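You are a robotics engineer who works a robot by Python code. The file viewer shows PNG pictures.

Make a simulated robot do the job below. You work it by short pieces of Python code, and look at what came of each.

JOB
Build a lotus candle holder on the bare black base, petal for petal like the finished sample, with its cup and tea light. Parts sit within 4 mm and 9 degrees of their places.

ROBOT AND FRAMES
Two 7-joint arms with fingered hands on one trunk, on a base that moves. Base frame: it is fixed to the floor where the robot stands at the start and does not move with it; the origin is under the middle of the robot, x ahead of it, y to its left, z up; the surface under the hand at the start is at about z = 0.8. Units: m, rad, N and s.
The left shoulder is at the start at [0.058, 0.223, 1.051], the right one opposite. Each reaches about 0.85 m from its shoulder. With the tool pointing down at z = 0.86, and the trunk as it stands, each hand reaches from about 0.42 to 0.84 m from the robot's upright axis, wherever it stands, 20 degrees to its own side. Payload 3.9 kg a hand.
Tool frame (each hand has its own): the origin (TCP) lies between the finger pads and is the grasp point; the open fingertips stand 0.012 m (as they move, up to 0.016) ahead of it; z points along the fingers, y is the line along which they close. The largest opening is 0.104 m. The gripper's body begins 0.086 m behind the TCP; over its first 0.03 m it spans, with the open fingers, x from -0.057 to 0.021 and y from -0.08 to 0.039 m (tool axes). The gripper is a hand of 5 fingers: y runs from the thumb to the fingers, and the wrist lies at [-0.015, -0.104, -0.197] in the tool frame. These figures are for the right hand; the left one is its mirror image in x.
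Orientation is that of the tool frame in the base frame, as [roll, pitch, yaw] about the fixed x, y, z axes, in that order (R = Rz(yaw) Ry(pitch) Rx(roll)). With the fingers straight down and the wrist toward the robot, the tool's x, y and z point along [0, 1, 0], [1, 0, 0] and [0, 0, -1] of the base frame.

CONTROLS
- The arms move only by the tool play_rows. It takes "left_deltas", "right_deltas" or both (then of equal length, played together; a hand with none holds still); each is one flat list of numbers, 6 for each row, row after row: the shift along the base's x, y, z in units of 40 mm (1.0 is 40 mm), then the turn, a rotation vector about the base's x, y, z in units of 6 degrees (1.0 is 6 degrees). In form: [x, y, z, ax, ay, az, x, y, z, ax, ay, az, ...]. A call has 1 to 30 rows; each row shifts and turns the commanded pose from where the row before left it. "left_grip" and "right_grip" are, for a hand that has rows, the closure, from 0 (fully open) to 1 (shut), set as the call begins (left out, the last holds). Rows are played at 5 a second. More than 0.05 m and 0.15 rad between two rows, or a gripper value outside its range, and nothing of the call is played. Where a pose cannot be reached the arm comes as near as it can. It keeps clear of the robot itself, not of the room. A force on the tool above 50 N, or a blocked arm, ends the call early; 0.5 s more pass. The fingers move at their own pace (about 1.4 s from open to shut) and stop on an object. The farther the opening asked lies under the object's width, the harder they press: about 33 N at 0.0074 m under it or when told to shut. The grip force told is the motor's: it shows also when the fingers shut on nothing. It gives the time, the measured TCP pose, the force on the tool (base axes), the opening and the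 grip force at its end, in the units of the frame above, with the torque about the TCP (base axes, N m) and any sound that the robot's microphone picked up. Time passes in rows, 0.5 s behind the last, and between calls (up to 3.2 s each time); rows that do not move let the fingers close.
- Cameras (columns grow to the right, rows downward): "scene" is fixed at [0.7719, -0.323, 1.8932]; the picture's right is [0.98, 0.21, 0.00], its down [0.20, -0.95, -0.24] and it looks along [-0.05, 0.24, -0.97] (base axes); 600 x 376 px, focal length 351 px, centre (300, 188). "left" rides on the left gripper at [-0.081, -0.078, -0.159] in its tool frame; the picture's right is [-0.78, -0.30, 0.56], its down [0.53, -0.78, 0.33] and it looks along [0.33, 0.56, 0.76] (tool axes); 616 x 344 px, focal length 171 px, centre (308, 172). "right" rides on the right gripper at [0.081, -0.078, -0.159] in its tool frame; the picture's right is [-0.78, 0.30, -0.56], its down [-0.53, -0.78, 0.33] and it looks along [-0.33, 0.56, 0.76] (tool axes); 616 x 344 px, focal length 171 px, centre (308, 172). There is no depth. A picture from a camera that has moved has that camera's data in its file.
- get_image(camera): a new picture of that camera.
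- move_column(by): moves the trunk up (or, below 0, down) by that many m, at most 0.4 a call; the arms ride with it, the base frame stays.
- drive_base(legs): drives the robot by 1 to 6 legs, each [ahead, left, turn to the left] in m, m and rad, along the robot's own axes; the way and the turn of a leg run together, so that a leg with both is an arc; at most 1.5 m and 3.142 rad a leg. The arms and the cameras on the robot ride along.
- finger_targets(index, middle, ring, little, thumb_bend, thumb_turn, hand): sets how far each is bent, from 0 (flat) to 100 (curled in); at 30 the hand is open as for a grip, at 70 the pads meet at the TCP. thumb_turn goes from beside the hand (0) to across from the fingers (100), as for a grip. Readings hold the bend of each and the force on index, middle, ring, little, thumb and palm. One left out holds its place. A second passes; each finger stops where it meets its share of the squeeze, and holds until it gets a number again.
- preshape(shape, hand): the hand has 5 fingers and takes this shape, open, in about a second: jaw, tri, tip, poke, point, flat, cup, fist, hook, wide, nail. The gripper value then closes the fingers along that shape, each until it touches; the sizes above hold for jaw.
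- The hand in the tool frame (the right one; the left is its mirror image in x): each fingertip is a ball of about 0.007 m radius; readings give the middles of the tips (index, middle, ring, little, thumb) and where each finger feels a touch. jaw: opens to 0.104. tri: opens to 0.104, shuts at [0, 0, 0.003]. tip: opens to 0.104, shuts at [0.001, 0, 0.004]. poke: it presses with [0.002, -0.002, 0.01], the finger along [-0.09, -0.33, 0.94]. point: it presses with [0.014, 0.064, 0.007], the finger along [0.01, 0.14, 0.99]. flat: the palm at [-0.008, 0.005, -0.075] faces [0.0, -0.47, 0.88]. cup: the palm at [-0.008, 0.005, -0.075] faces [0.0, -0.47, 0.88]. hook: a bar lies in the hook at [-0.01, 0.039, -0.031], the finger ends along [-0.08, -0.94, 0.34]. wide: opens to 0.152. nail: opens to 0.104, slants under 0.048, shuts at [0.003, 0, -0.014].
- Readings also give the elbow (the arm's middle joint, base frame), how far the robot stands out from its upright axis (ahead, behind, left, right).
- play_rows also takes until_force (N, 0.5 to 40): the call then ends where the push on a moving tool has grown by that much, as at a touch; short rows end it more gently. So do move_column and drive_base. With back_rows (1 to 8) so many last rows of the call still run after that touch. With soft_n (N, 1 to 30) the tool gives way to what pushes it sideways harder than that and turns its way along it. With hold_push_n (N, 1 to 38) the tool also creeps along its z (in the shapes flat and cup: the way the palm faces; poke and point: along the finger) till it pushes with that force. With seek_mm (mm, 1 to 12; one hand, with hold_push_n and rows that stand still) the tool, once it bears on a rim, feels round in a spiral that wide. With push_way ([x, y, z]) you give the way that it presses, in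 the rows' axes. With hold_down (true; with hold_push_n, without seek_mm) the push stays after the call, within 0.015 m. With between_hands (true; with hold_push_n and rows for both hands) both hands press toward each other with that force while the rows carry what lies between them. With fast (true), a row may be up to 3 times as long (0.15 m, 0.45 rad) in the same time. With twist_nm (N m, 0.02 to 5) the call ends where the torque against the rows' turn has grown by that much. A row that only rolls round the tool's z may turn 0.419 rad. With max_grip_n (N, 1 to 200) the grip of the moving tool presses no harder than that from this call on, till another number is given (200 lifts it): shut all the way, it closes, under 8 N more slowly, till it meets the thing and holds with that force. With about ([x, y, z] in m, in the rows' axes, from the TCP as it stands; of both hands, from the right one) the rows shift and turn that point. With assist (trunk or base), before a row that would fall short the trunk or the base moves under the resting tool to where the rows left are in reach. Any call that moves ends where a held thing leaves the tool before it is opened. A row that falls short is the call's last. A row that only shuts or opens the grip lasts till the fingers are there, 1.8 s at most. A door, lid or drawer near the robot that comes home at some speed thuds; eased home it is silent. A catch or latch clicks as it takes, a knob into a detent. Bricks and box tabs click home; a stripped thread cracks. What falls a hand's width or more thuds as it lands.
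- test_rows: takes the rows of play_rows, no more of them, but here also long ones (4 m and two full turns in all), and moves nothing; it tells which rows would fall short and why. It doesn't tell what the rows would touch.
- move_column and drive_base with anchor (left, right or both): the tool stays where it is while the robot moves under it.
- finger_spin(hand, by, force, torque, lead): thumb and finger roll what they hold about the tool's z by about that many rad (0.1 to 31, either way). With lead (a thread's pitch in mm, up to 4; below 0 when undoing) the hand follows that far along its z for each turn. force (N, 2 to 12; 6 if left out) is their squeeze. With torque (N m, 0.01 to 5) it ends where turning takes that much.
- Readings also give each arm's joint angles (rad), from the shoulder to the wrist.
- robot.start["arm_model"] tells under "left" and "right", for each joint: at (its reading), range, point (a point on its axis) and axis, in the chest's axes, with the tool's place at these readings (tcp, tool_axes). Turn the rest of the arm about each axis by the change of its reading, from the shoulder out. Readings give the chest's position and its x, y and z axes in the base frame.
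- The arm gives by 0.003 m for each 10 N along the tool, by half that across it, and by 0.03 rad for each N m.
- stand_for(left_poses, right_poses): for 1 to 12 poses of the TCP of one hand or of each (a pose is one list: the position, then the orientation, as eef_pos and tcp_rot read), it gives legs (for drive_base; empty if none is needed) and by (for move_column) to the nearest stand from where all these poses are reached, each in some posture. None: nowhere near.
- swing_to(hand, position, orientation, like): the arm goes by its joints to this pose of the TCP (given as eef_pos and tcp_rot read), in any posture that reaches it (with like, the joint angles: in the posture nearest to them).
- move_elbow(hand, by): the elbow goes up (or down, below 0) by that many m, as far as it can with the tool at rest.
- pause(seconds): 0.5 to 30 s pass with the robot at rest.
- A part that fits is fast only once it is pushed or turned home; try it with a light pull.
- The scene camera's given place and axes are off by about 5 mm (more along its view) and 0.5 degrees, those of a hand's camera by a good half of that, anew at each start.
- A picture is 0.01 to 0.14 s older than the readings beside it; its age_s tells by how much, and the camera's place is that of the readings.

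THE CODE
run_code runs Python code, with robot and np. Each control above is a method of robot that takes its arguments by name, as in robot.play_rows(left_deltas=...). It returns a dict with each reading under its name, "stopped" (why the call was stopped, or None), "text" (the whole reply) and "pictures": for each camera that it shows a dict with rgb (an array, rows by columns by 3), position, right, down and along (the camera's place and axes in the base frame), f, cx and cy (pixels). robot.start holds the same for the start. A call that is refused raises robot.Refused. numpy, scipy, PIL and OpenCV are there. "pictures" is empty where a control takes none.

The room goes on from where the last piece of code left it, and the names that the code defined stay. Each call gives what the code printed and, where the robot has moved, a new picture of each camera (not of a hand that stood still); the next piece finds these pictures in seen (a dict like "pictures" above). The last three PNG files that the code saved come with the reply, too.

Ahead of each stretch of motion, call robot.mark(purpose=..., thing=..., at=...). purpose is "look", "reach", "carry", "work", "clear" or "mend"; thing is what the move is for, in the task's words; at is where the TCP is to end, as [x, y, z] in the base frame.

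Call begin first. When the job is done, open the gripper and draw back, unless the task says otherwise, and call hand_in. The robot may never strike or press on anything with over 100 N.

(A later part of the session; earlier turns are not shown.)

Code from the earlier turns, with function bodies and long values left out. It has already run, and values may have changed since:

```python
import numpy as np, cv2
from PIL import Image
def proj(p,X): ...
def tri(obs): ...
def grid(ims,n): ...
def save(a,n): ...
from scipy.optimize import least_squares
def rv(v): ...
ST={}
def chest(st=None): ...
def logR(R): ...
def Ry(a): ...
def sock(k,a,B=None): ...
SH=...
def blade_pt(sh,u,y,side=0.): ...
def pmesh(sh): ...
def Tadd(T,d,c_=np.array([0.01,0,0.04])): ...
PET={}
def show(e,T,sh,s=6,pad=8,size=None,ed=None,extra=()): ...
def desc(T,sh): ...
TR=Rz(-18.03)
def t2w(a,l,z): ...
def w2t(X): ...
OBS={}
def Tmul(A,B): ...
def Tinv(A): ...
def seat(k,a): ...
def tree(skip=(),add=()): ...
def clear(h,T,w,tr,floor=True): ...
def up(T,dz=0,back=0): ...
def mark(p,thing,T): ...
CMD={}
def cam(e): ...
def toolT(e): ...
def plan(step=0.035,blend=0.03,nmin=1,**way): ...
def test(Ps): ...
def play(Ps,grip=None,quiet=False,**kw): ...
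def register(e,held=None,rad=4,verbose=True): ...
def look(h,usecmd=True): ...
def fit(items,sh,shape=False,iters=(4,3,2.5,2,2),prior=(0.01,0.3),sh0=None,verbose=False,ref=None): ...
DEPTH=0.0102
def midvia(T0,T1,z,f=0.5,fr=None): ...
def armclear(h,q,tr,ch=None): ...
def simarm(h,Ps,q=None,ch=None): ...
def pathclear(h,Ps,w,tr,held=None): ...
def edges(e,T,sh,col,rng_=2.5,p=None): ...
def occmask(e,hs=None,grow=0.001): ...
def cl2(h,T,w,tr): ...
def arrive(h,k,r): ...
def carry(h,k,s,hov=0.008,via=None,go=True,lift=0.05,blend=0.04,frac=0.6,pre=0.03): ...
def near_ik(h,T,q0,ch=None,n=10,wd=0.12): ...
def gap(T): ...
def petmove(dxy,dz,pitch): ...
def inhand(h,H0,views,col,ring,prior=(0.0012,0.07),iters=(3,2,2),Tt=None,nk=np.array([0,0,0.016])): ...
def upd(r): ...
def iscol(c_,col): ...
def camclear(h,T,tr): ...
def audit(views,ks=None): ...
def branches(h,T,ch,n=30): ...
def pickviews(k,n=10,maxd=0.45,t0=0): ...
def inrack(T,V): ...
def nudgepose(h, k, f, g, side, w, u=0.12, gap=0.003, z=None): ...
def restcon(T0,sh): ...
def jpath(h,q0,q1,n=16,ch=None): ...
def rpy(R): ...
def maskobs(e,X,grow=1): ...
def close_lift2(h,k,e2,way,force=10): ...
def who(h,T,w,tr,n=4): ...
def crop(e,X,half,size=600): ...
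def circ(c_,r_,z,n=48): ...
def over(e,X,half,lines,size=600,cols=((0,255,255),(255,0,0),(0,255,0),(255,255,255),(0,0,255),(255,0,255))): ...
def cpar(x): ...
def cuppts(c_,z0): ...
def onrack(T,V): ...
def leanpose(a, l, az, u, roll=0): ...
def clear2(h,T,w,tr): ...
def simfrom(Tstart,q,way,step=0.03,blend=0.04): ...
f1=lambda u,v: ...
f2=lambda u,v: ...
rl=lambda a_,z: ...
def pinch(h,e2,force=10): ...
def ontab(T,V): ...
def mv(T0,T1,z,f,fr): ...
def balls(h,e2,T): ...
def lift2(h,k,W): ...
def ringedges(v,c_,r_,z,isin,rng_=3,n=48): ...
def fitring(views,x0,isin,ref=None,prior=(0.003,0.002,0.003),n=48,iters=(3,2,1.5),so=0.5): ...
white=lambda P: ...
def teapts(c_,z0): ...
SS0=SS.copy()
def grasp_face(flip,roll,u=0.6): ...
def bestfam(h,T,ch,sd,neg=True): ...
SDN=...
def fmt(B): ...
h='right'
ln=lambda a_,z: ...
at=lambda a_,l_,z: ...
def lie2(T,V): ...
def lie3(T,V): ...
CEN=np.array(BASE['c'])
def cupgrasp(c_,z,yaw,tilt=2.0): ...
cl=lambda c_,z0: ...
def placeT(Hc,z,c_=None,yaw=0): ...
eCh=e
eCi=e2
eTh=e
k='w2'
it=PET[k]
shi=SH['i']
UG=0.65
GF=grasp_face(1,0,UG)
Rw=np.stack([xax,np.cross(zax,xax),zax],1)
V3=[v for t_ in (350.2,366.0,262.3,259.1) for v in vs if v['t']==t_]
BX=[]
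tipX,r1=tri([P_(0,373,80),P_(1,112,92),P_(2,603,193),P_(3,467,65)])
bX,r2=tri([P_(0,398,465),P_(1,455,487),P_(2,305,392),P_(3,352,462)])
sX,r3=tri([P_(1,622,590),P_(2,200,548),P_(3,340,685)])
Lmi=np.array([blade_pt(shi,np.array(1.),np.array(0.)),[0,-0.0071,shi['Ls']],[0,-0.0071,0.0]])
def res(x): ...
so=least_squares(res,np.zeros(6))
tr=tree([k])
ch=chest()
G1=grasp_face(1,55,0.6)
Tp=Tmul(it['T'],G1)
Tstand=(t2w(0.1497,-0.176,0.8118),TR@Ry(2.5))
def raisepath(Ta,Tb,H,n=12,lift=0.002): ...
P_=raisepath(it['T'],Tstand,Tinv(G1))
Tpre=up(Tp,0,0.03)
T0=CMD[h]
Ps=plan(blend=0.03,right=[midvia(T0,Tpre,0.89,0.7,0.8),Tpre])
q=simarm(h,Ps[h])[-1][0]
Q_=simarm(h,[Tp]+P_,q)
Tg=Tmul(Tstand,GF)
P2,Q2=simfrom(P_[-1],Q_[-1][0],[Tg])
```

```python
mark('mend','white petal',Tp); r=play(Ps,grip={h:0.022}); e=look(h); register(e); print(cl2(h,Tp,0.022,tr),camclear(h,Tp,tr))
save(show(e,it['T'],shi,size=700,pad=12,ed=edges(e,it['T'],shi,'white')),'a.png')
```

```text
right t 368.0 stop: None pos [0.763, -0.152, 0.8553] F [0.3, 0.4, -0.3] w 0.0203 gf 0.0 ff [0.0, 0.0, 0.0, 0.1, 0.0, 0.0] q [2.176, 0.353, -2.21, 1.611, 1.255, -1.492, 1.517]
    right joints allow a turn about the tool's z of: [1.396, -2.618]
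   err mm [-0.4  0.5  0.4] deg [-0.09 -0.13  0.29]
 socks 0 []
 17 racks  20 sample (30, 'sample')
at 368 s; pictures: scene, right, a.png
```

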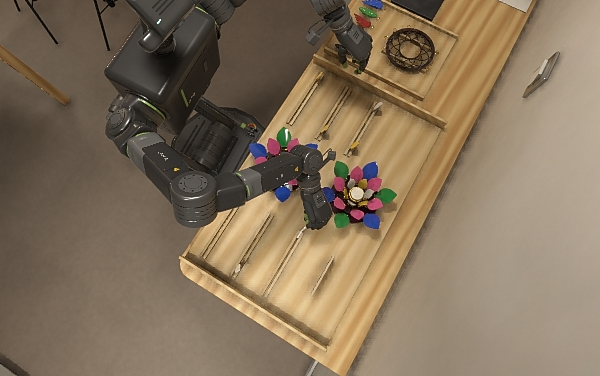

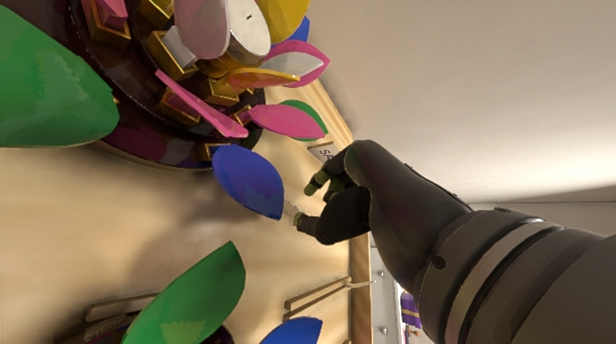

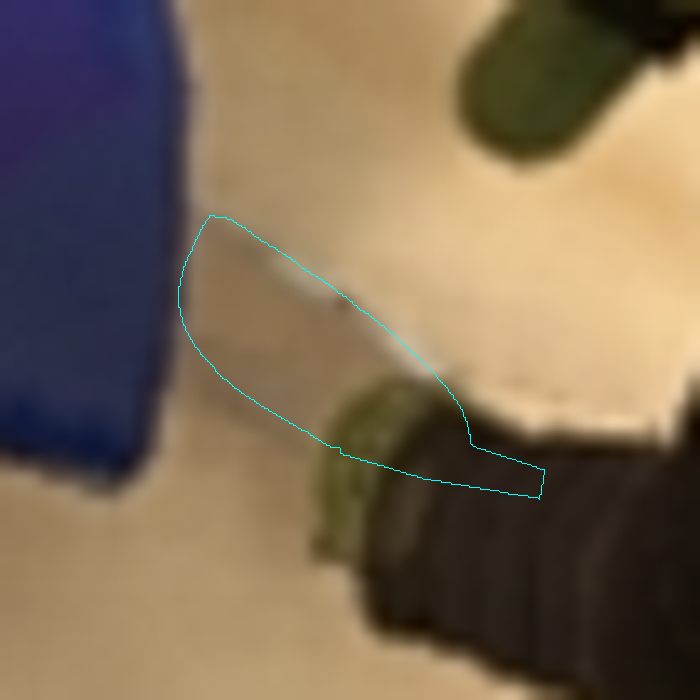

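```python
p=cam(e); a=np.array(Image.fromarray(p['rgb']).resize((616*2,344*2),Image.BICUBIC)); X=OBS['sample']; z=(X-p['position'])@p['along']
for uv in proj(p,X[z>0.02]): cv2.circle(a,tuple(int(np.clip(x,-9999,9999)) for x in uv*2),1,(0,255,255),-1)
save(a,'a.png'); print(len(X)); who(h,Tp,0.022,tr,5)
```

```text
6131
  17.1 mm sphere [ 0 17  6  6] racks r 0.2150 ang -42 z 0.8210
  17.5 mm sphere [ 0 18  3  8] racks r 0.2150 ang -42 z 0.8210
  20.3 mm sphere [  8  30 -72  12] sample r 0.2336 ang -19 z 0.8768
  20.7 mm sphere [  7  31 -66  12] sample r 0.2336 ang -19 z 0.8768
  21.8 mm sphere [  7 -27 -84  16] sample r 0.1511 ang -13 z 0.8800
at 368 s; pictures: a.png
```

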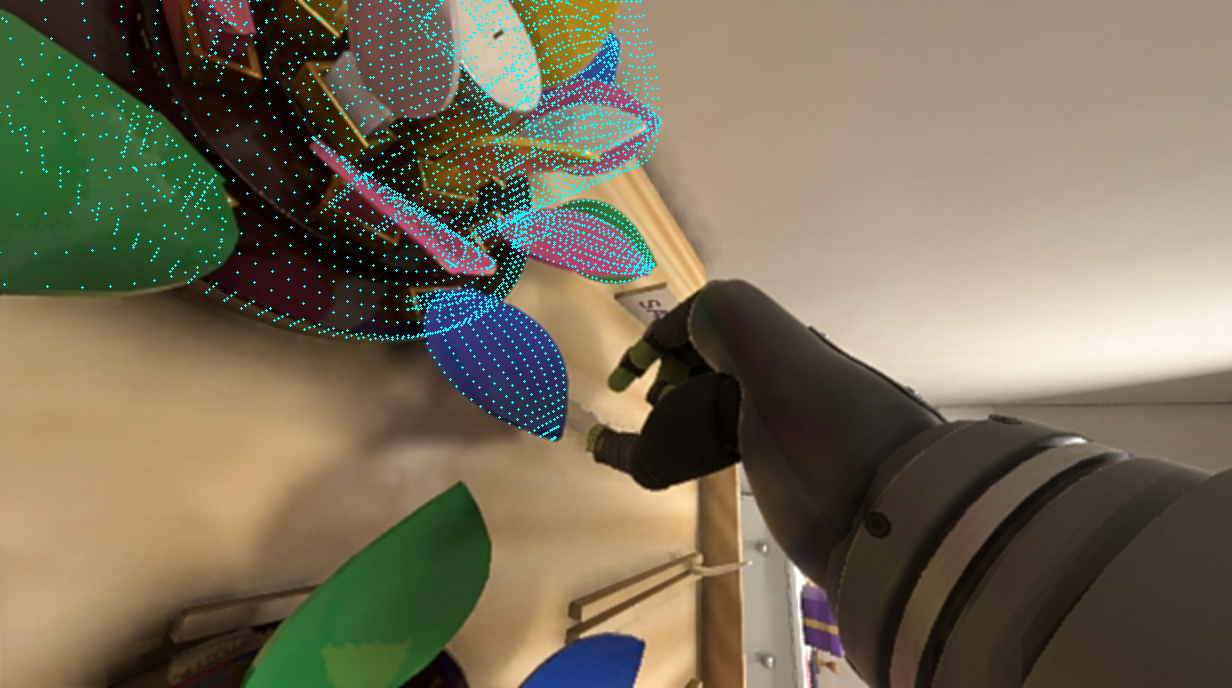

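```python
CMD[h]=toolT(e); r=play(plan(step=0.012,right=[Tp]),grip={h:0.016},until_force=4)
e2=look(h,not r['stopped']); balls(h,e2,it['T']); print('pinch point',np.round(it['nk']*1000,1))
a0=show(e2,it['T'],shi,size=600,pad=12)
if not r['stopped']:
    r=pinch(h,e2,force=8); e3=look(h); save(np.hstack([a0,show(e3,it['T'],shi,size=600,pad=12)]),'a.png')
```

```text
right t 369.7 stop: None pos [0.7577, -0.1633, 0.8273] F [0.3, -0.3, -0.3] w 0.014 gf 0.0 ff [0.0, 0.1, 0.1, 0.0, 0.1, 0.1] q [2.08, 0.403, -2.173, 1.628, 1.157, -1.51, 1.536]
    right joints allow a turn about the tool's z of: [1.571, -2.618]
   err mm [ 1.   0.1 -0.5] deg [ 0.03 -0.16  0.38]
 ball centres in petal [[21.5, 0.7, 41.7], [-7.5, 0.8, 52.3]]
pinch point [ 7.3  0.  47.4]
 closed w 0.0 gf 8.2 [7.4, 0.1, 0.1, 0.0, 7.5, 0.1] [0.0, 0.4, -0.1] touch [[0.0008, 0.0011, 0.0044], None, None, None, [0.0002, -0.0027, 0.003]] tips [[0.0031, 0.0048, 0.0044], [-0.0002, -0.0079, 0.0028]]
at 371 s; pictures: scene, right, a.png
```

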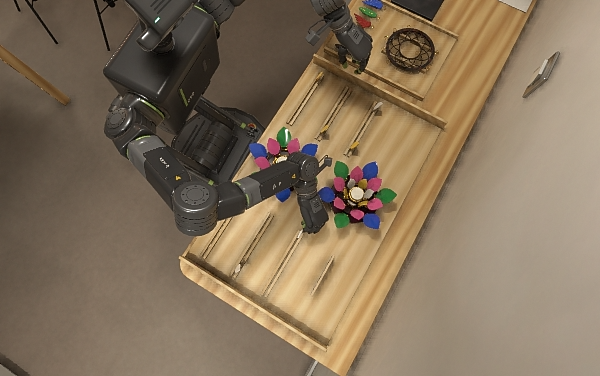

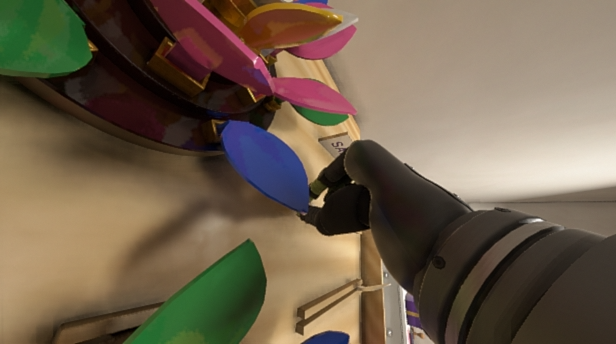

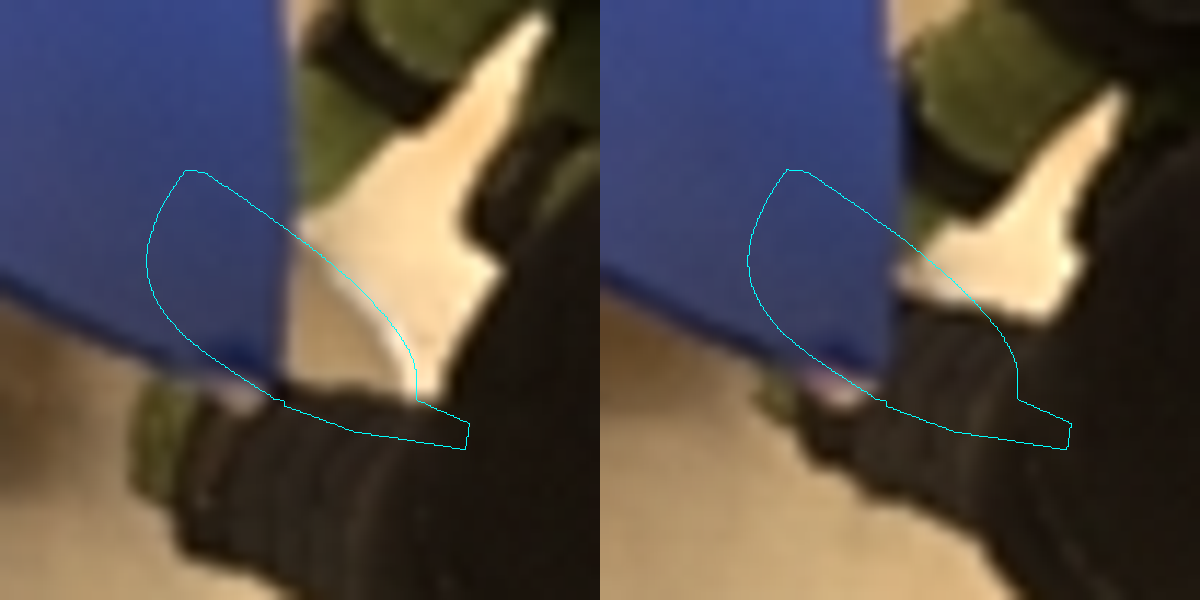

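```python
H=Tmul(Tinv(CMD[h]),it['T']); H=(H[0]+[0,-0.0006,0],H[1]); it['H']=H
P_=raisepath(Tmul(CMD[h],H),Tstand,H,n=13,lift=0.0025); print(test({h:P_})); mark('mend','white petal',P_[-1])
r=play({h:[up(CMD[h],0.002)]+P_},until_force=4); print(r.get('right_touch'),np.array(r['right_fingertips'])[[0,4]])
e3=look(h,not r['stopped']); es=look('scene'); el=look('left'); T=Tmul(toolT(e3),H)
save(np.hstack([show(x_,T,shi,size=600,pad=12) for x_ in(e3,es)]),'a.png')
```

```text
every row is in reach
right t 375.2 stop: None pos [0.7389, -0.2238, 0.8624] F [0.3, -0.4, 0.4] w 0.0 gf 8.3 ff [8.6, 0.1, 0.0, 0.0, 8.5, 0.1] q [1.679, 1.161, -1.646, 1.47, 2.244, -0.787, 0.569]
    right joints allow a turn about the tool's z of: [1.92, -1.745]
   err mm [-0.9 -0.5 -0.3] deg [ 0.43  0.58 -0.15]
[[0.0012, 0.0007, 0.0043], None, None, None, [0.0008, -0.0014, 0.0029]] [[ 0.0031  0.0048  0.0044]
 [ 0.0008 -0.0081  0.0036]]
at 375 s; pictures: scene, right, a.png
```

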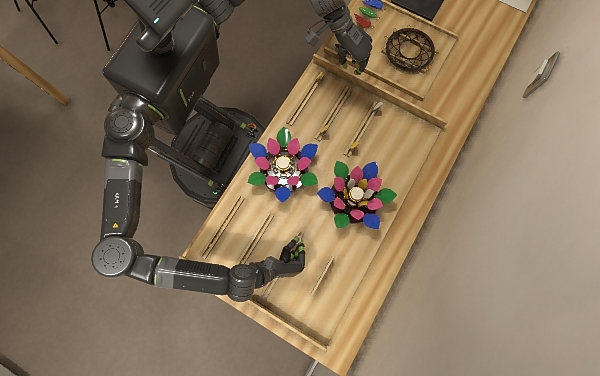

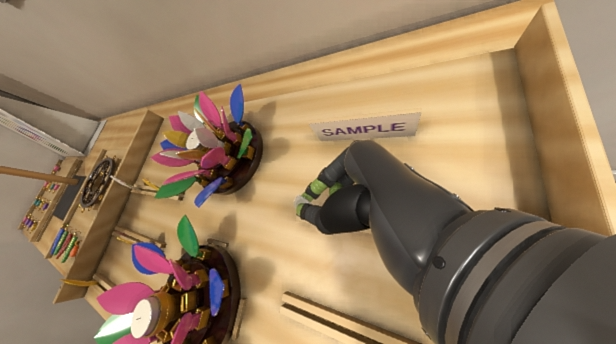

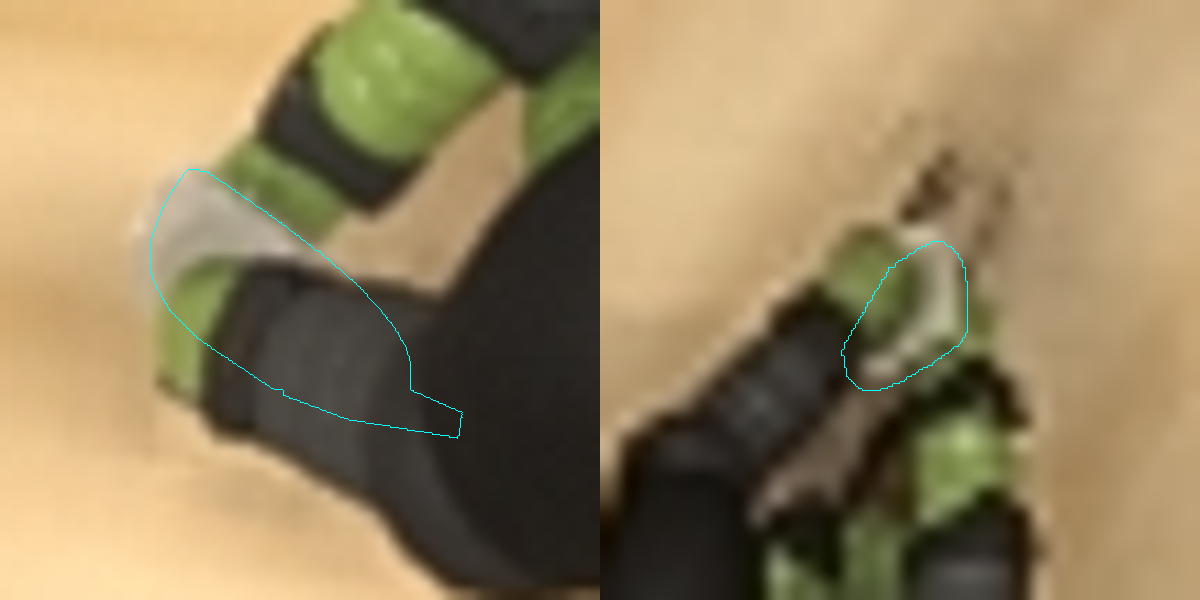

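```python
T0=CMD[h]=toolT(e3); r=play({h:[up(T0,-z) for z in(0.001,0.002,0.003,0.004,0.005)]},until_force=2); print(r.get('right_touch'))
e3=look(h,False); es=look('scene'); el=look('left'); T=Tmul(toolT(e3),H); print(desc(T,shi),w2t(T[0]))
save(np.hstack([show(x_,T,shi,size=500,pad=12) for x_ in(e3,es,el)]),'a.png')
```

```text
right t 377.2 stop: stopped in row 5 (right hand): the force on the tool changed by as much as was asked; the commanded pose now lies on the row's line, as far along as the tool got pos [0.7386, -0.2231, 0.8604] F [0.6, 0.3, 2.3] w 0.0 gf 7.9 ff [8.7, 0.0, 0.1, 0.0, 8.7, 0.0] q [1.669, 1.159, -1.642, 1.466, 2.246, -0.784, 0.562]
    right joints allow a turn about the tool's z of: [1.92, -1.745] | stopped in row 5 (right hand): the force on the tool changed by as much as was asked; the commanded pose now lies on the row's line, as far along as the tool got
   err mm [-0.4  0.5  2.3] deg [ 0.18  0.23 -0.09]
[[0.0014, 0.0016, 0.0038], None, None, None, [0.0007, -0.003, 0.0032]]
bend [ 0.729  -0.2172  0.8328] dir -18.3 beta 3.2 roll 0.3 zmin 0.8123 stem 0.8123 tip 0.8764 [ 0.1474 -0.1756  0.8124]
at 377 s; pictures: scene, right, a.png
```

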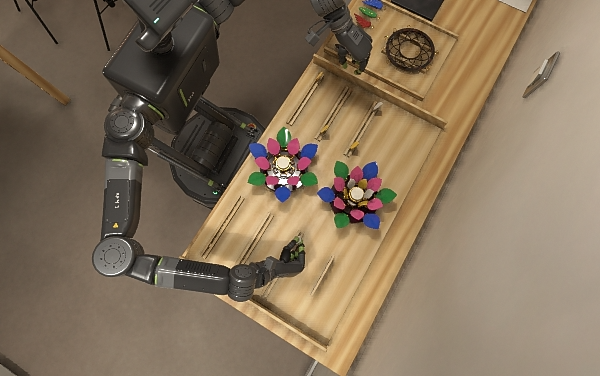

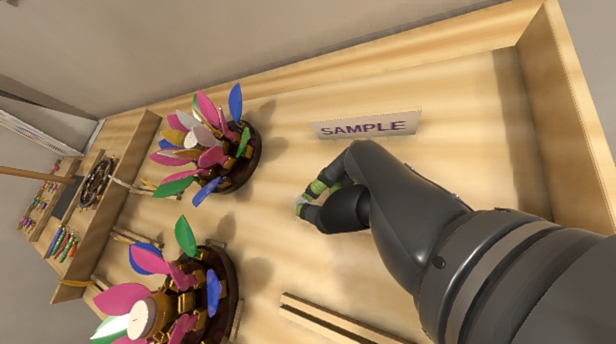

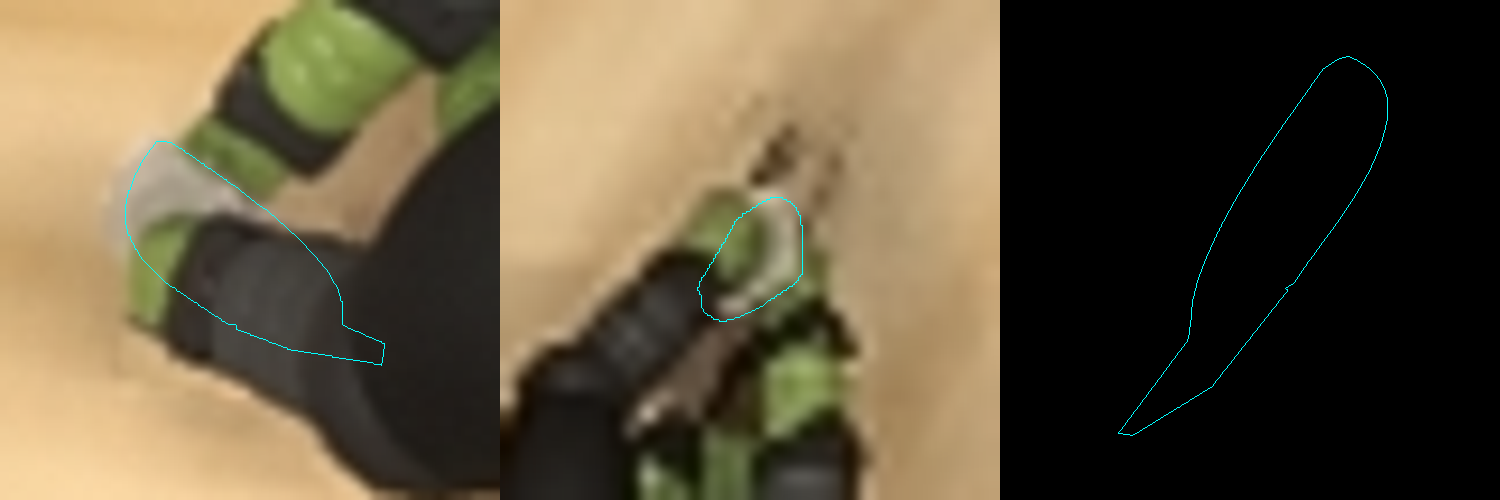

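```python
T0=CMD[h]=toolT(e3); Tw=(T[0]+TR@[0.0015,0.001,-0.0005],Tstand[1]); it['T']=Tw; it['G']=GF; it['nk']=GF[0]+0.0035*GF[1][:,2]
r=play({h:[T0]},grip={h:0.016},quiet=True); e4=look(h); a0=show(e4,Tw,shi,size=500,pad=12)
Tg=Tmul(Tw,GF); Ps=plan(right=[Tg]); mark('reach','white petal',Tg); r=play(Ps)
e2=look(h); register(e2); es=look('scene'); it['views']=[e2,es]; it['con']=None
save(np.hstack([a0,show(e2,Tw,shi,size=500,pad=12,ed=edges(e2,Tw,shi,'white')),show(es,Tw,shi,size=500,pad=12)]),'a.png')
```

```text
right t 381.4 stop: None pos [0.7415, -0.2187, 0.8638] F [-0.9, 0.2, 0.1] w 0.017 gf 0.0 ff [0.1, 0.1, 0.1, 0.0, 0.1, 0.0] q [2.011, 0.806, -1.868, 1.457, 1.578, -1.278, 0.728]
    right joints allow a turn about the tool's z of: [1.745, -1.571]
   err mm [ 1.   1.1 -0.7] deg [ 0.06 -0.2   0.51]
 socks 0 []
at 381 s; pictures: scene, right, a.png
```

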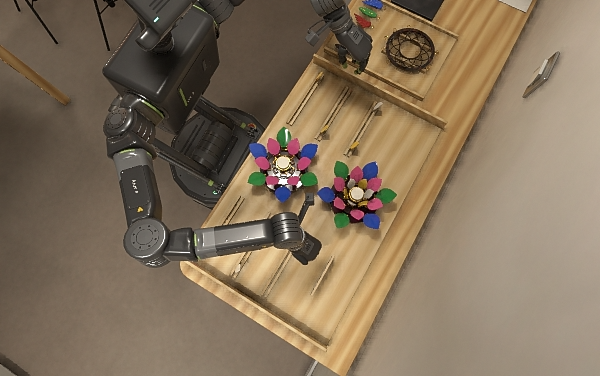

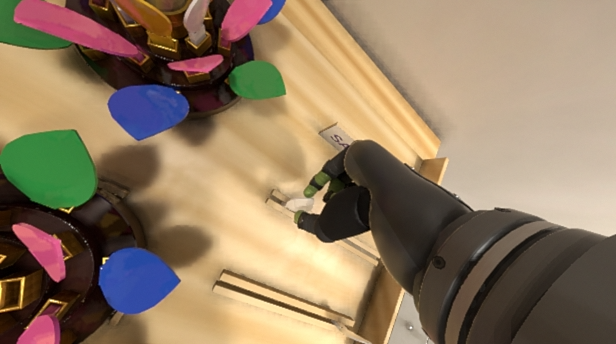

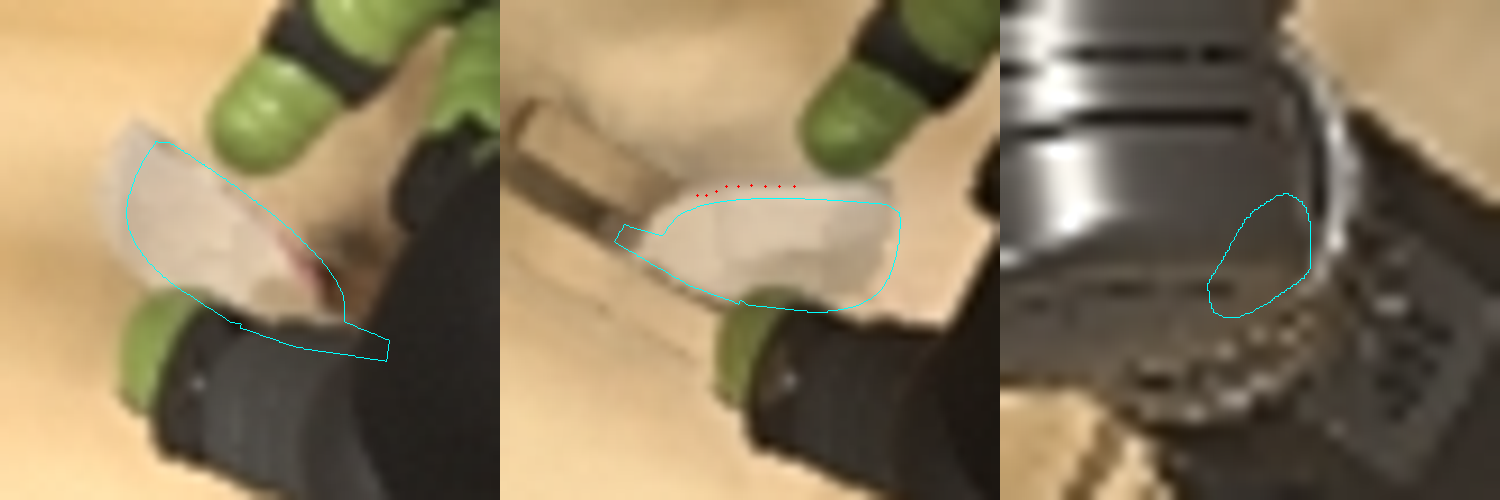

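```python
_iscol0=iscol
def iscol(c_,col):
    if col=='white': r,g,b=c_[...,0],c_[...,1],c_[...,2]; return (b>r*0.69)&(r>105)&(g<r*1.03)&(g>r*0.8)
    return _iscol0(c_,col)
for v in(e4,e2): v['occ']=occmask(v,grow=-0.0015)
def inrack2(T,V):
    q=w2t(T[0]); a0=[-.0705,.0405,.150][int(np.argmin(np.abs(q[0]-np.array([-.0705,.0405,.150]))))]; Rt=TR.T@T[1]
    return np.array([(T[0][2]-0.812)/0.0007,(q[0]-a0+0.0005)/0.001,Rt[2,1]/0.015,Rt[0,1]/0.04])
it['T']=(Tw[0]+TR@[0,0.002,0],Tw[1]); it['views']=[e4,e2]; it['con']=inrack2
fit([it],shi,iters=(3,2,2),ref=e2,prior=(0.003,0.06)); print(desc(it['T'],shi),it['n'],np.round(it['sd']*1000,1),np.round(w2t(it['T'][0]),4)); balls(h,e2,it['T']); print(np.round(it['nk']*1000,1))
save(np.hstack([show(v,it['T'],shi,size=700,pad=8,ed=edges(v,it['T'],shi,'white')) for v in(e4,e2)]),'a.png')
```

```text
bend [ 0.7318 -0.2142  0.8334] dir -18.5 beta 4.9 roll 0.5 zmin 0.8129 stem 0.8129 tip 0.8765 [29, 21] [ 0.2  0.4  0.7 11.3  9.  21.9] [ 0.1485 -0.1718  0.8131]
 ball centres in petal [[21.7, -1.1, 43.2], [-8.4, -2.6, 53.2]]
[ 8.   0.  49.7]
at 381 s; pictures: a.png
```

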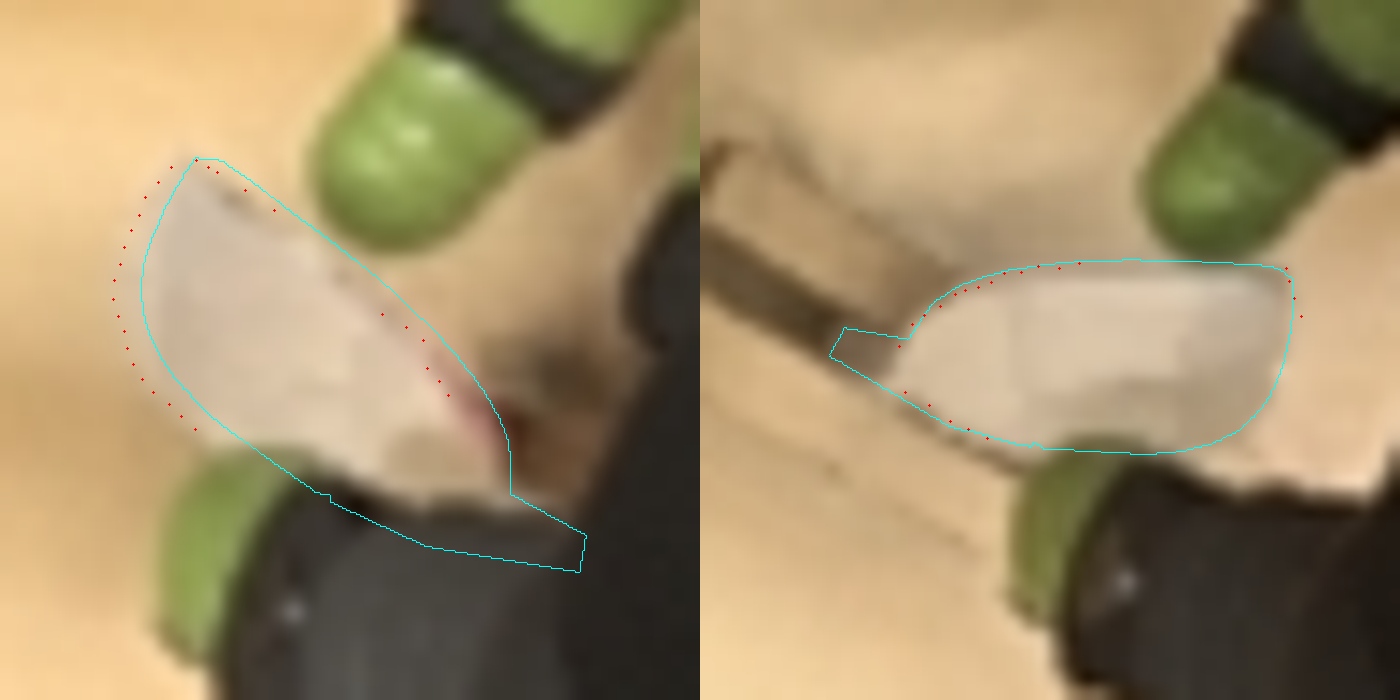

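```python
GF=grasp_face(1,0,UG); GR=(GF[0]+[0,-0.0008,0],GF[1]); it['G']=GR
def pinch_lift_inner(h,k,e2,lift=0.028,force=8):
    it=PET[k]; Tc=Tmul(it['T'],it['G']); CMD[h]=toolT(e2); shi=SH['i']
    if np.linalg.norm(Tc[0]-CMD[h][0])>0.0012: play({h:[Tc]},quiet=True)
    else: Tc=CMD[h]
    r=play({h:[Tc]},grip={h:0.0},max_grip_n=force,quiet=True); print(' closed w',r[h+'_width'],'gf',r[h+'_grasp_force'],r[h+'_finger forces'],r[h+'_force'],'touch',r.get(h+'_touch'))
    it['H']=Tmul(Tinv(Tc),it['T']); mark('carry',it['col']+' petal',up(Tc,lift))
    r=play(plan(step=0.012,**{h:[up(Tc,lift)]}),quiet=True); print(' lifted',r['stopped'],'gf',r[h+'_grasp_force'],r[h+'_finger forces'],r[h+'_force'],r.get(h+'_touch'),np.array(r[h+'_fingertips'])[[0,4]].tolist())
    e3=look(h); e3['occ']=occmask(e3,grow=-0.0015); return e3
e3=pinch_lift_inner(h,k,e2); es=look('scene'); T=Tmul(toolT(e3),it['H'])
a0,box,k_=crop(e3,T[0]+T[1]@[0,0,0.03],22,700); print(box,k_)
save(np.hstack([show(e3,T,shi,size=700,pad=8,ed=edges(e3,T,shi,'white')),a0]),'a.png')
```

```text
closed w 0.0 gf 8.3 [9.0, 0.0, 0.0, 0.0, 9.0, 0.1] [-0.4, -1.1, 0.0] touch [[0.003, -0.0012, 0.0039], None, None, None, [0.0002, -0.0043, 0.0031]]
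 lifted None gf 7.9 [8.4, 0.0, 0.0, 0.0, 8.6, 0.0] [-0.4, 0.4, -0.1] [[0.0014, -0.0011, 0.0037], None, None, None, [0.0005, -0.0043, 0.0031]] [[0.0019, 0.0028, 0.0041], [-0.0019, -0.0092, 0.0029]]
[272 186 316 230] 15.909090909090908
at 385 s; pictures: scene, right, a.png
```

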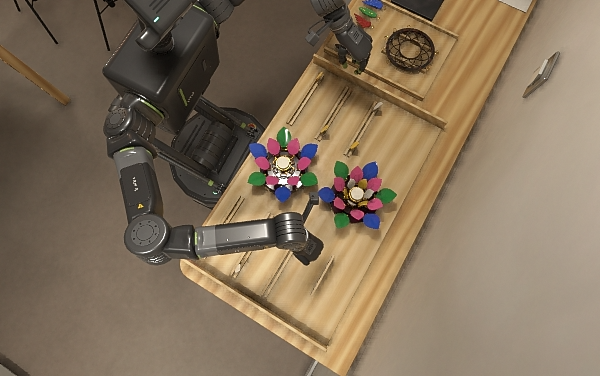

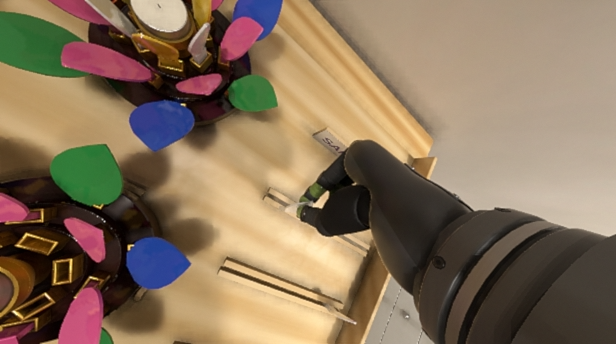

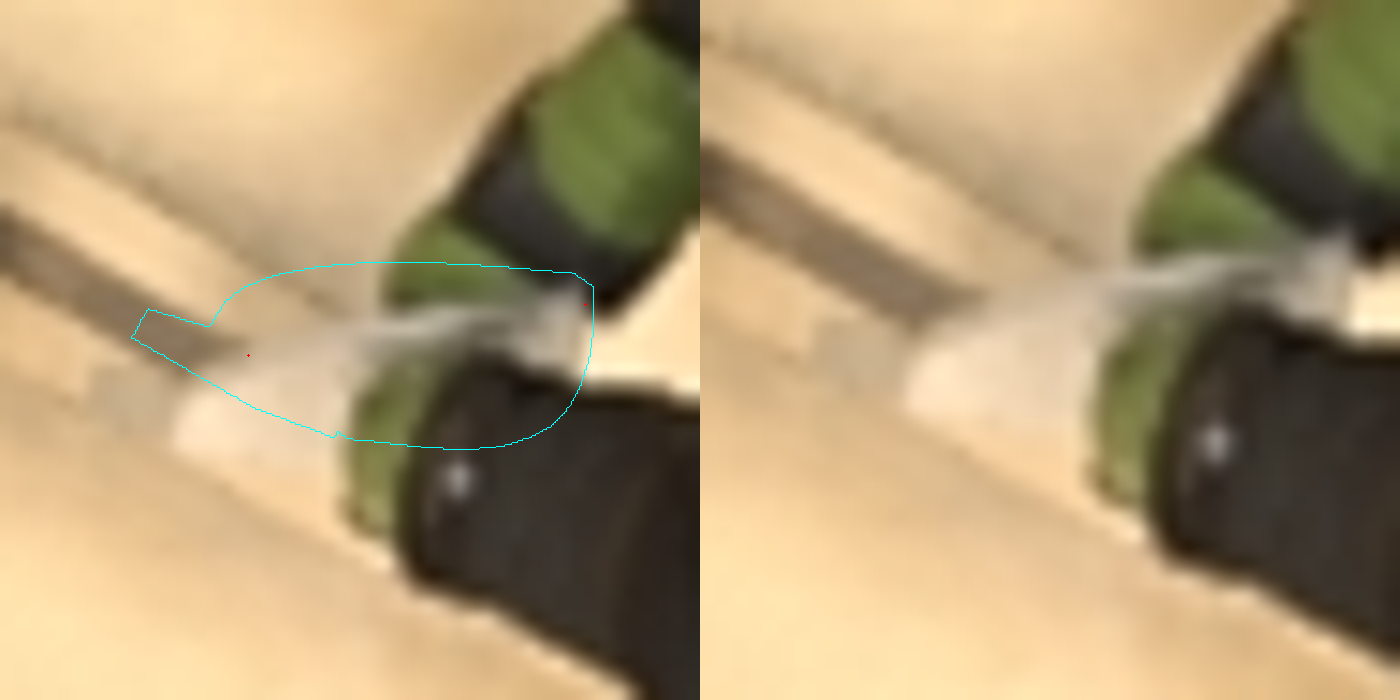

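```python
def ballH(h,it):
    B=np.array(ST[h+'_fingertips'])[[0,4]]; n=B[0]-B[1]; n/=np.linalg.norm(n); H=it['H']; n0=H[1]@it['G'][1][:,1]
    ax=np.cross(n0,n); Rr=rv(ax/np.linalg.norm(ax)*np.arcsin(np.linalg.norm(ax))); P=H[0]+H[1]@it['nk']; m=B.mean(0); Pn=P+n*((m-P)@n)
    R=Rr@H[1]; print(' ball line',np.round(n,3),'mid',np.round(m*1000,1),'pinch pt',np.round(Pn*1000,1)); return Pn-R@it['nk'],R
H1=ballH(h,it); T=Tmul(toolT(e3),H1); print(desc(T,shi))
el=look('left')
save(np.hstack([show(e3,T,shi,size=700,pad=8,ed=edges(e3,T,shi,'white')),show(es,T,shi,size=700,pad=8)]),'a.png')
```

```text
ball line [0.301 0.949 0.095] mid [ 0.  -3.2  3.5] pinch pt [-0.2 -3.1  3.2]
bend [ 0.7267 -0.2139  0.8635] dir -2.5 beta 9.3 roll 7.8 zmin 0.8423 stem 0.8423 tip 0.9046
at 385 s; pictures: a.png
```

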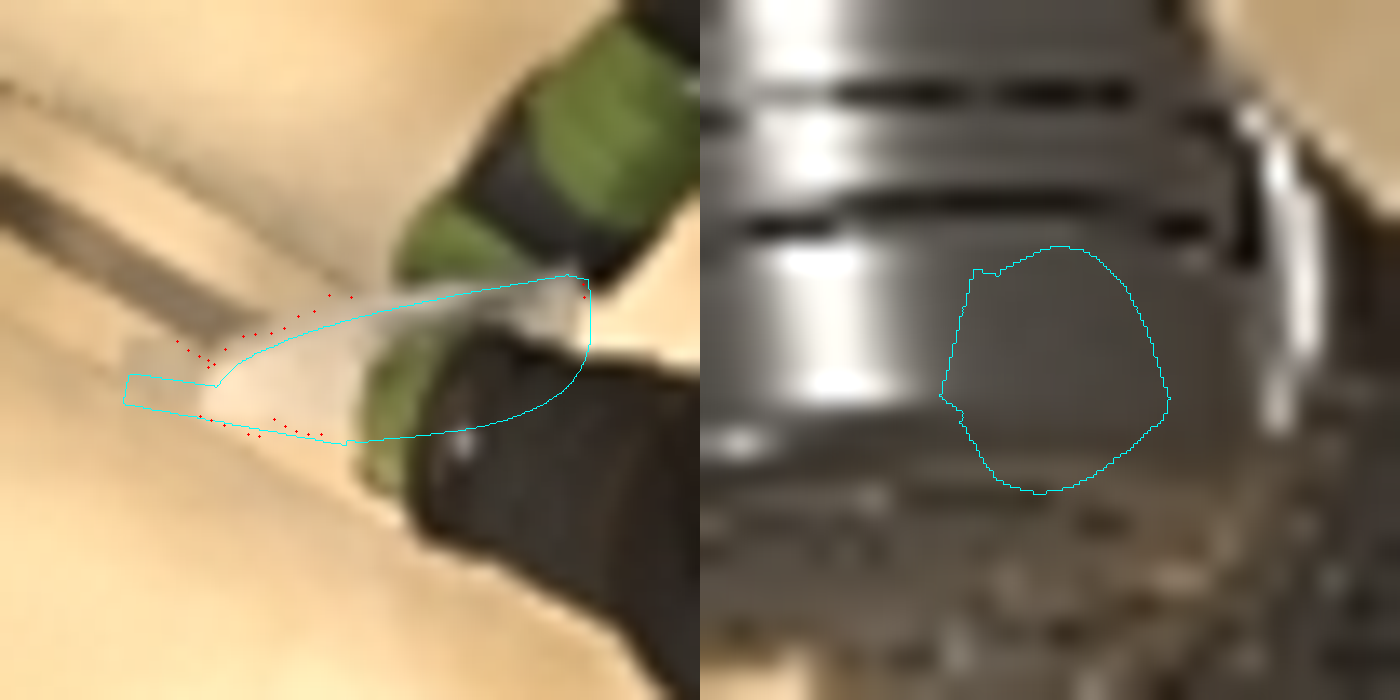

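```python
shi=dict(SH['i']); shi.update(ts=0.0039,tb=0.0023,ws=0.0138,Ls=0.0207); ks=('y1','y2','y3','w3')
for k2 in ks+('w1',): PET[k2]['con']=inrack2
PET['y2']['views']=[v for v,n in zip(PET['y2']['views'],PET['y2']['n']) if n>20]+[eCh,eCi,eTh]; PET['y1']['views']=list(PET['y1']['views'])+[eCh,eCi,eTh]
SS=SS0.copy(); SS[:3]=[0.0002,0.00005,0.00005]; SS[5]=0.00005; SS[6]=0.04
shi=fit([PET[k2] for k2 in ks],shi,shape=True,iters=(2.5,2),prior=(0.003,0.05),sh0=shi,verbose=True); SS=SS0; SH['i']=shi
fit([PET['w1']],shi,iters=(2.5,2),prior=(0.003,0.05))
for k2 in ks+('w1',): print(k2,desc(PET[k2]['T'],shi),np.round(w2t(PET[k2]['T'][0]),4),PET[k2]['n'])
GF=grasp_face(1,0,UG); GR=(GF[0]+[0,-0.0008,0],GF[1]); it['nk']=GF[0]+0.0035*GF[1][:,2]
def inhand2(h,k,H0,views,Tt=None,sp=(0.0012,0.05,0.07)):
    it=PET[k]; shi=SH['i']; vs=[(e,toolT(e) if e['cam']==h else Tt) for e in views]; P0=H0[0]+H0[1]@it['nk']; nb=it['G'][1][:,1]
    B=np.array(ST[h+'_fingertips'])[[0,4]]; n=B[0]-B[1]; n/=np.linalg.norm(n); m=B.mean(0)
    def con(T,V):
        P=T[0]+T[1]@it['nk']; return np.r_[(P-P0)/sp[0],(P-m)@n/0.0005,np.cross(T[1]@nb,n)/sp[1],(logR(T[1]@H0[1].T)@n)/sp[2]]*1.5
    x_=dict(T=H0,col=it['col'],hand=h,views=vs,con=con); fit([x_],shi,iters=(3,2,2),prior=(0.05,1.)); H=x_['T']
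    print(' in hand: stem end',np.round(H[0]*1000,1),'change',np.round((H[0]-H0[0])*1000,1),'rot change (petal axes)',np.round(np.degrees(logR(H0[1].T@H[1])),1),x_['n'],'rms %.2f'%x_['rms'],'sd',np.round(x_['sd'][:3]*1000,1),np.round(np.degrees(x_['sd'][3:]),1)); return H
it['H']=inhand2(h,k,H1,[e3]); T=Tmul(toolT(e3),it['H'])
save(show(e3,T,shi,size=700,pad=8,ed=edges(e3,T,shi,'white')),'a.png')
s=('i',120); H=it['H']; T0=CMD[h]; Tpl=Tmul(seat(*s),Tinv(H)); Th=up(Tpl,DEPTH+0.008); print('turn',np.degrees(np.linalg.norm(logR(Th[1]@T0[1].T))),w2t(Th[0]))
via=[midvia(T0,Th,0.965,0.12,0.15),midvia(T0,Th,0.995,0.5,0.6),midvia(T0,Th,0.99,0.95,1.0)]
carry(h,k,s,via=via,go=False)
```

```text
rms 0.9580453416842064 {'ws': 0.0146, 'ts': 0.0039, 'Ls': 0.0207, 'th': 18.0747, 'Lb': 0.044, 'tb': 0.0023, 'kv': -0.0016, 'kl': -0.001, 'w': [0.0092, 0.0105, 0.0125, 0.0128, 0.0114, 0.0077, 0.0041, 0.0012]}
y1 bend [0.84   0.1163 0.8353] dir -16.5 beta 3.9 roll 0.6 zmin 0.8145 stem 0.8145 tip 0.8757 [0.1495 0.176  0.8147] [46, 48, 52, 39, 58, 47, 58, 58, 63, 26, 47, 62, 62, 62]
y2 bend [0.7363 0.1501 0.8345] dir -16.5 beta 2.0 roll 1.2 zmin 0.8136 stem 0.8136 tip 0.8754 [0.041  0.1763 0.8138] [62, 58, 49, 45, 66, 69, 30, 26, 62, 68, 55, 73, 70, 71]
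y3 bend [0.6803 0.3357 0.8344] dir -16.3 beta 4.4 roll 0.7 zmin 0.8135 stem 0.8135 tip 0.8746 [-0.0705  0.3352  0.8137] [34, 70, 51, 48, 45, 46]
w3 bend [ 0.5775 -0.3364  0.8374] dir -18.1 beta 4.6 roll -2.3 zmin 0.8163 stem 0.8163 tip 0.8775 [ 0.0397 -0.3368  0.8168] [58, 63, 59, 66, 35, 38, 17, 20, 12, 13]
w1 bend [0.8894 0.2685 0.835 ] dir -16.6 beta 3.9 roll -0.7 zmin 0.8141 stem 0.8141 tip 0.8754 [0.1493 0.3355 0.8144] [53, 51, 37, 44]
 in hand: stem end [ 1.5  1.9 52.8] change [-0.   1.9 -0.6] rot change (petal axes) [-0.8 -2.4 -0.4] [17] rms 0.64 sd [0.6 0.3 0.6] [0.8 1.7 1.5]
turn 104.83114691165112 [-0.0203  0.0356  0.9185]
20 every row is in reach
hand 68 92 107 107 103 100 92 85 81 79 77 78 84 87 83 84 74 47 29 23 (tea)
  petal 31 55 77 72 65 60 57 58 58 53 47 43 46 53 46 43 34 9 4 5
  arm min 180 end 180 q [1.99, 0.6, -1.58, 1.93, 1.88, -1.23, -0.41] elbow z 1.116 | seated   7 tea    16 p1
at 385 s; pictures: scene, a.png
```

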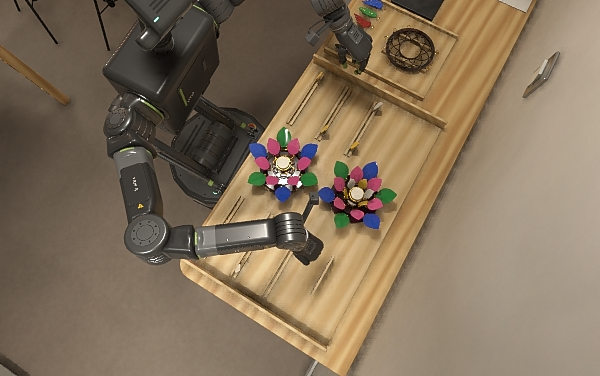

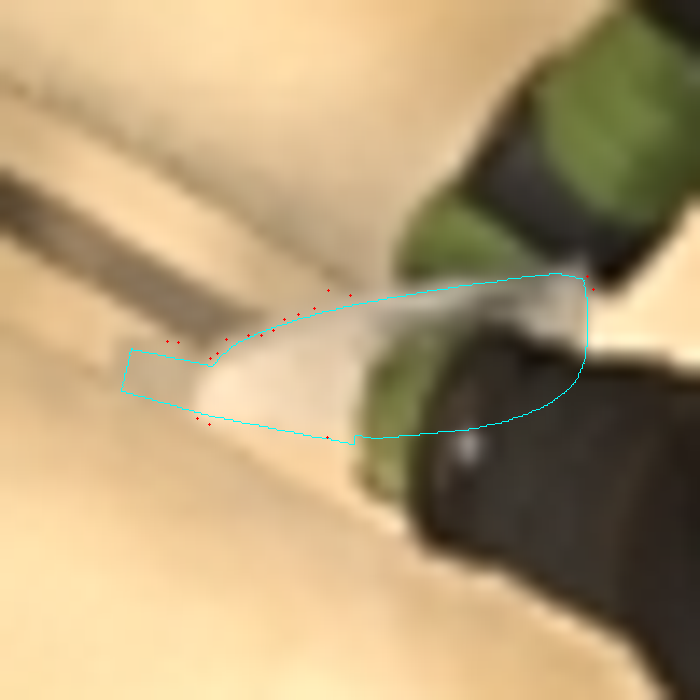

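```python
_edges0=edges
def edges(e,T,sh,col,rng_=2.5,p=None):
    ed=_edges0(e,T,sh,col,rng_,p)
    if ed is None or col not in('white','yellow'): return ed
    X=T[0]+pmesh(sh)[0][ed[:,0].astype(int)]@T[1].T; r_=np.linalg.norm(X[:,:2]-CEN,axis=1)
    ed=ed[(X[:,2]>0.8245)&~((r_<0.04)&(X[:,2]<0.862))]
    return ed if len(ed) else None
old=SH['i']; shi=dict(ws=0.0142,ts=0.0039,Ls=0.0222,th=17.3,Lb=0.0467,tb=0.0022,kv=-0.02,kl=-0.001,w=np.array([0.0084,0.0099,0.0122,0.0129,0.0115,0.0078,0.004,0.001]))
def inrack2(T,V):
    q=w2t(T[0]); a0=[-.0705,.0405,.150][int(np.argmin(np.abs(q[0]-np.array([-.0705,.0405,.150]))))]; Rt=TR.T@T[1]
    return np.array([(T[0][2]-0.8104)/0.0004,(q[0]-a0+0.0004)/0.001,Rt[2,1]/0.012,Rt[0,1]/0.035])
for k2,(a_,l_) in dict(y1=(0.1492,0.1762),y2=(0.0406,0.1762),y3=(-0.0705,0.3351),w1=(0.1488,0.3358),w3=(0.040,-0.342)).items(): PET[k2]['T']=(t2w(a_,l_,0.8104),TR@Ry(4)); PET[k2]['con']=inrack2
ks=('y1','y2','y3'); SS=SS0.copy(); SS[:3]=[0.0002,0.00005,0.00005]; SS[4]=0.0003; SS[5]=0.00005; SS[6]=0.02
shi=fit([PET[k2] for k2 in ks],shi,shape=True,iters=(2.5,2),prior=(0.003,0.05),sh0=shi,verbose=True); SS=SS0; SH['i']=shi
for k2 in ('w1','w3'): fit([PET[k2]],shi,iters=(2.5,2),prior=(0.003,0.05))
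for k2 in ks+('w1','w3'): print(k2,desc(PET[k2]['T'],shi),np.round(w2t(PET[k2]['T'][0]),4),PET[k2]['n'])
DEPTH0=DEPTH; DEPTH=0.0117
def seat(k,a): t,R=sock(k,a); return t-[0,0,0.0117 if k=='i' else 0.0102],R
GF=grasp_face(1,0,UG); GR=(GF[0]+[0,-0.0008,0],GF[1]); it['nk']=GF[0]+0.0035*GF[1][:,2]; it['G']=GR
# w2 in hand: pinch point was 0.8598 high with the stem on the tray
H0=it['H']; P_old=np.array([0.008,0,0.0497])+[0,0,0.0027]; Pt=H1[0]+H1[1]@[0.008,0,0.0497]; print('pinch in petal',P_old,it['nk'])
it['nk']=P_old; H1b=(Pt-H0[1]@P_old,H0[1]); it['H']=inhand2(h,k,H1b,[e3]); T=Tmul(toolT(e3),it['H'])
ims=[show(e3,T,shi,size=450,pad=8,ed=edges(e3,T,shi,'white'))]
for k2,j in (('y2',-1),('y1',-1),('y2',4),('w3',0),('w3',-1)): v=PET[k2]['views'][j]; ims.append(show(v,PET[k2]['T'],shi,size=450,pad=6,ed=edges(v,PET[k2]['T'],shi,PET[k2]['col'])))
save(grid(ims,3),'a.png')
```

```text
rms 0.667779044779497 {'ws': 0.0142, 'ts': 0.0039, 'Ls': 0.0222, 'th': 16.3862, 'Lb': 0.0466, 'tb': 0.0022, 'kv': -0.0308, 'kl': -0.0012, 'w': [0.0081, 0.0096, 0.0118, 0.0128, 0.0116, 0.0081, 0.0043, 0.0012]}
y1 bend [0.84   0.1163 0.8324] dir -17.0 beta 4.5 roll 0.4 zmin 0.8101 stem 0.8101 tip 0.8756 [0.1491 0.1759 0.8103] [38, 36, 39, 37, 48, 38, 48, 49, 55, 25, 47, 53, 55, 53]
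y2 bend [0.7353 0.1499 0.8324] dir -16.7 beta 3.8 roll 0.4 zmin 0.8100 stem 0.8100 tip 0.8757 [0.0394 0.1755 0.8102] [54, 51, 43, 39, 54, 54, 30, 15, 54, 55, 42, 57, 57, 54]
y3 bend [0.68   0.3361 0.8325] dir -17.1 beta 4.9 roll 0.5 zmin 0.8102 stem 0.8102 tip 0.8756 [-0.0712  0.3355  0.8104] [32, 52, 33, 42, 35, 35]
w1 bend [0.8891 0.2686 0.8328] dir -17.0 beta 4.8 roll -0.8 zmin 0.8104 stem 0.8104 tip 0.8758 [0.1485 0.3354 0.8106] [51, 51, 34, 43]
w3 bend [ 0.5765 -0.3372  0.8334] dir -18.0 beta 6.4 roll -0.8 zmin 0.8110 stem 0.8110 tip 0.8759 [ 0.0381 -0.3373  0.8113] [52, 54, 53, 54, 34, 31, 10, 7, 2, 5]
pinch in petal [0.008  0.     0.0524] [0.0075 0.     0.0516]
 in hand: stem end [ 2.   2.8 55.7] change [ 0.2  0.  -0.1] rot change (petal axes) [-0.5  0.2  0. ] [18] rms 0.67 sd [0.6 0.3 0.6] [0.7 1.7 1.4]
at 385 s; pictures: a.png
```

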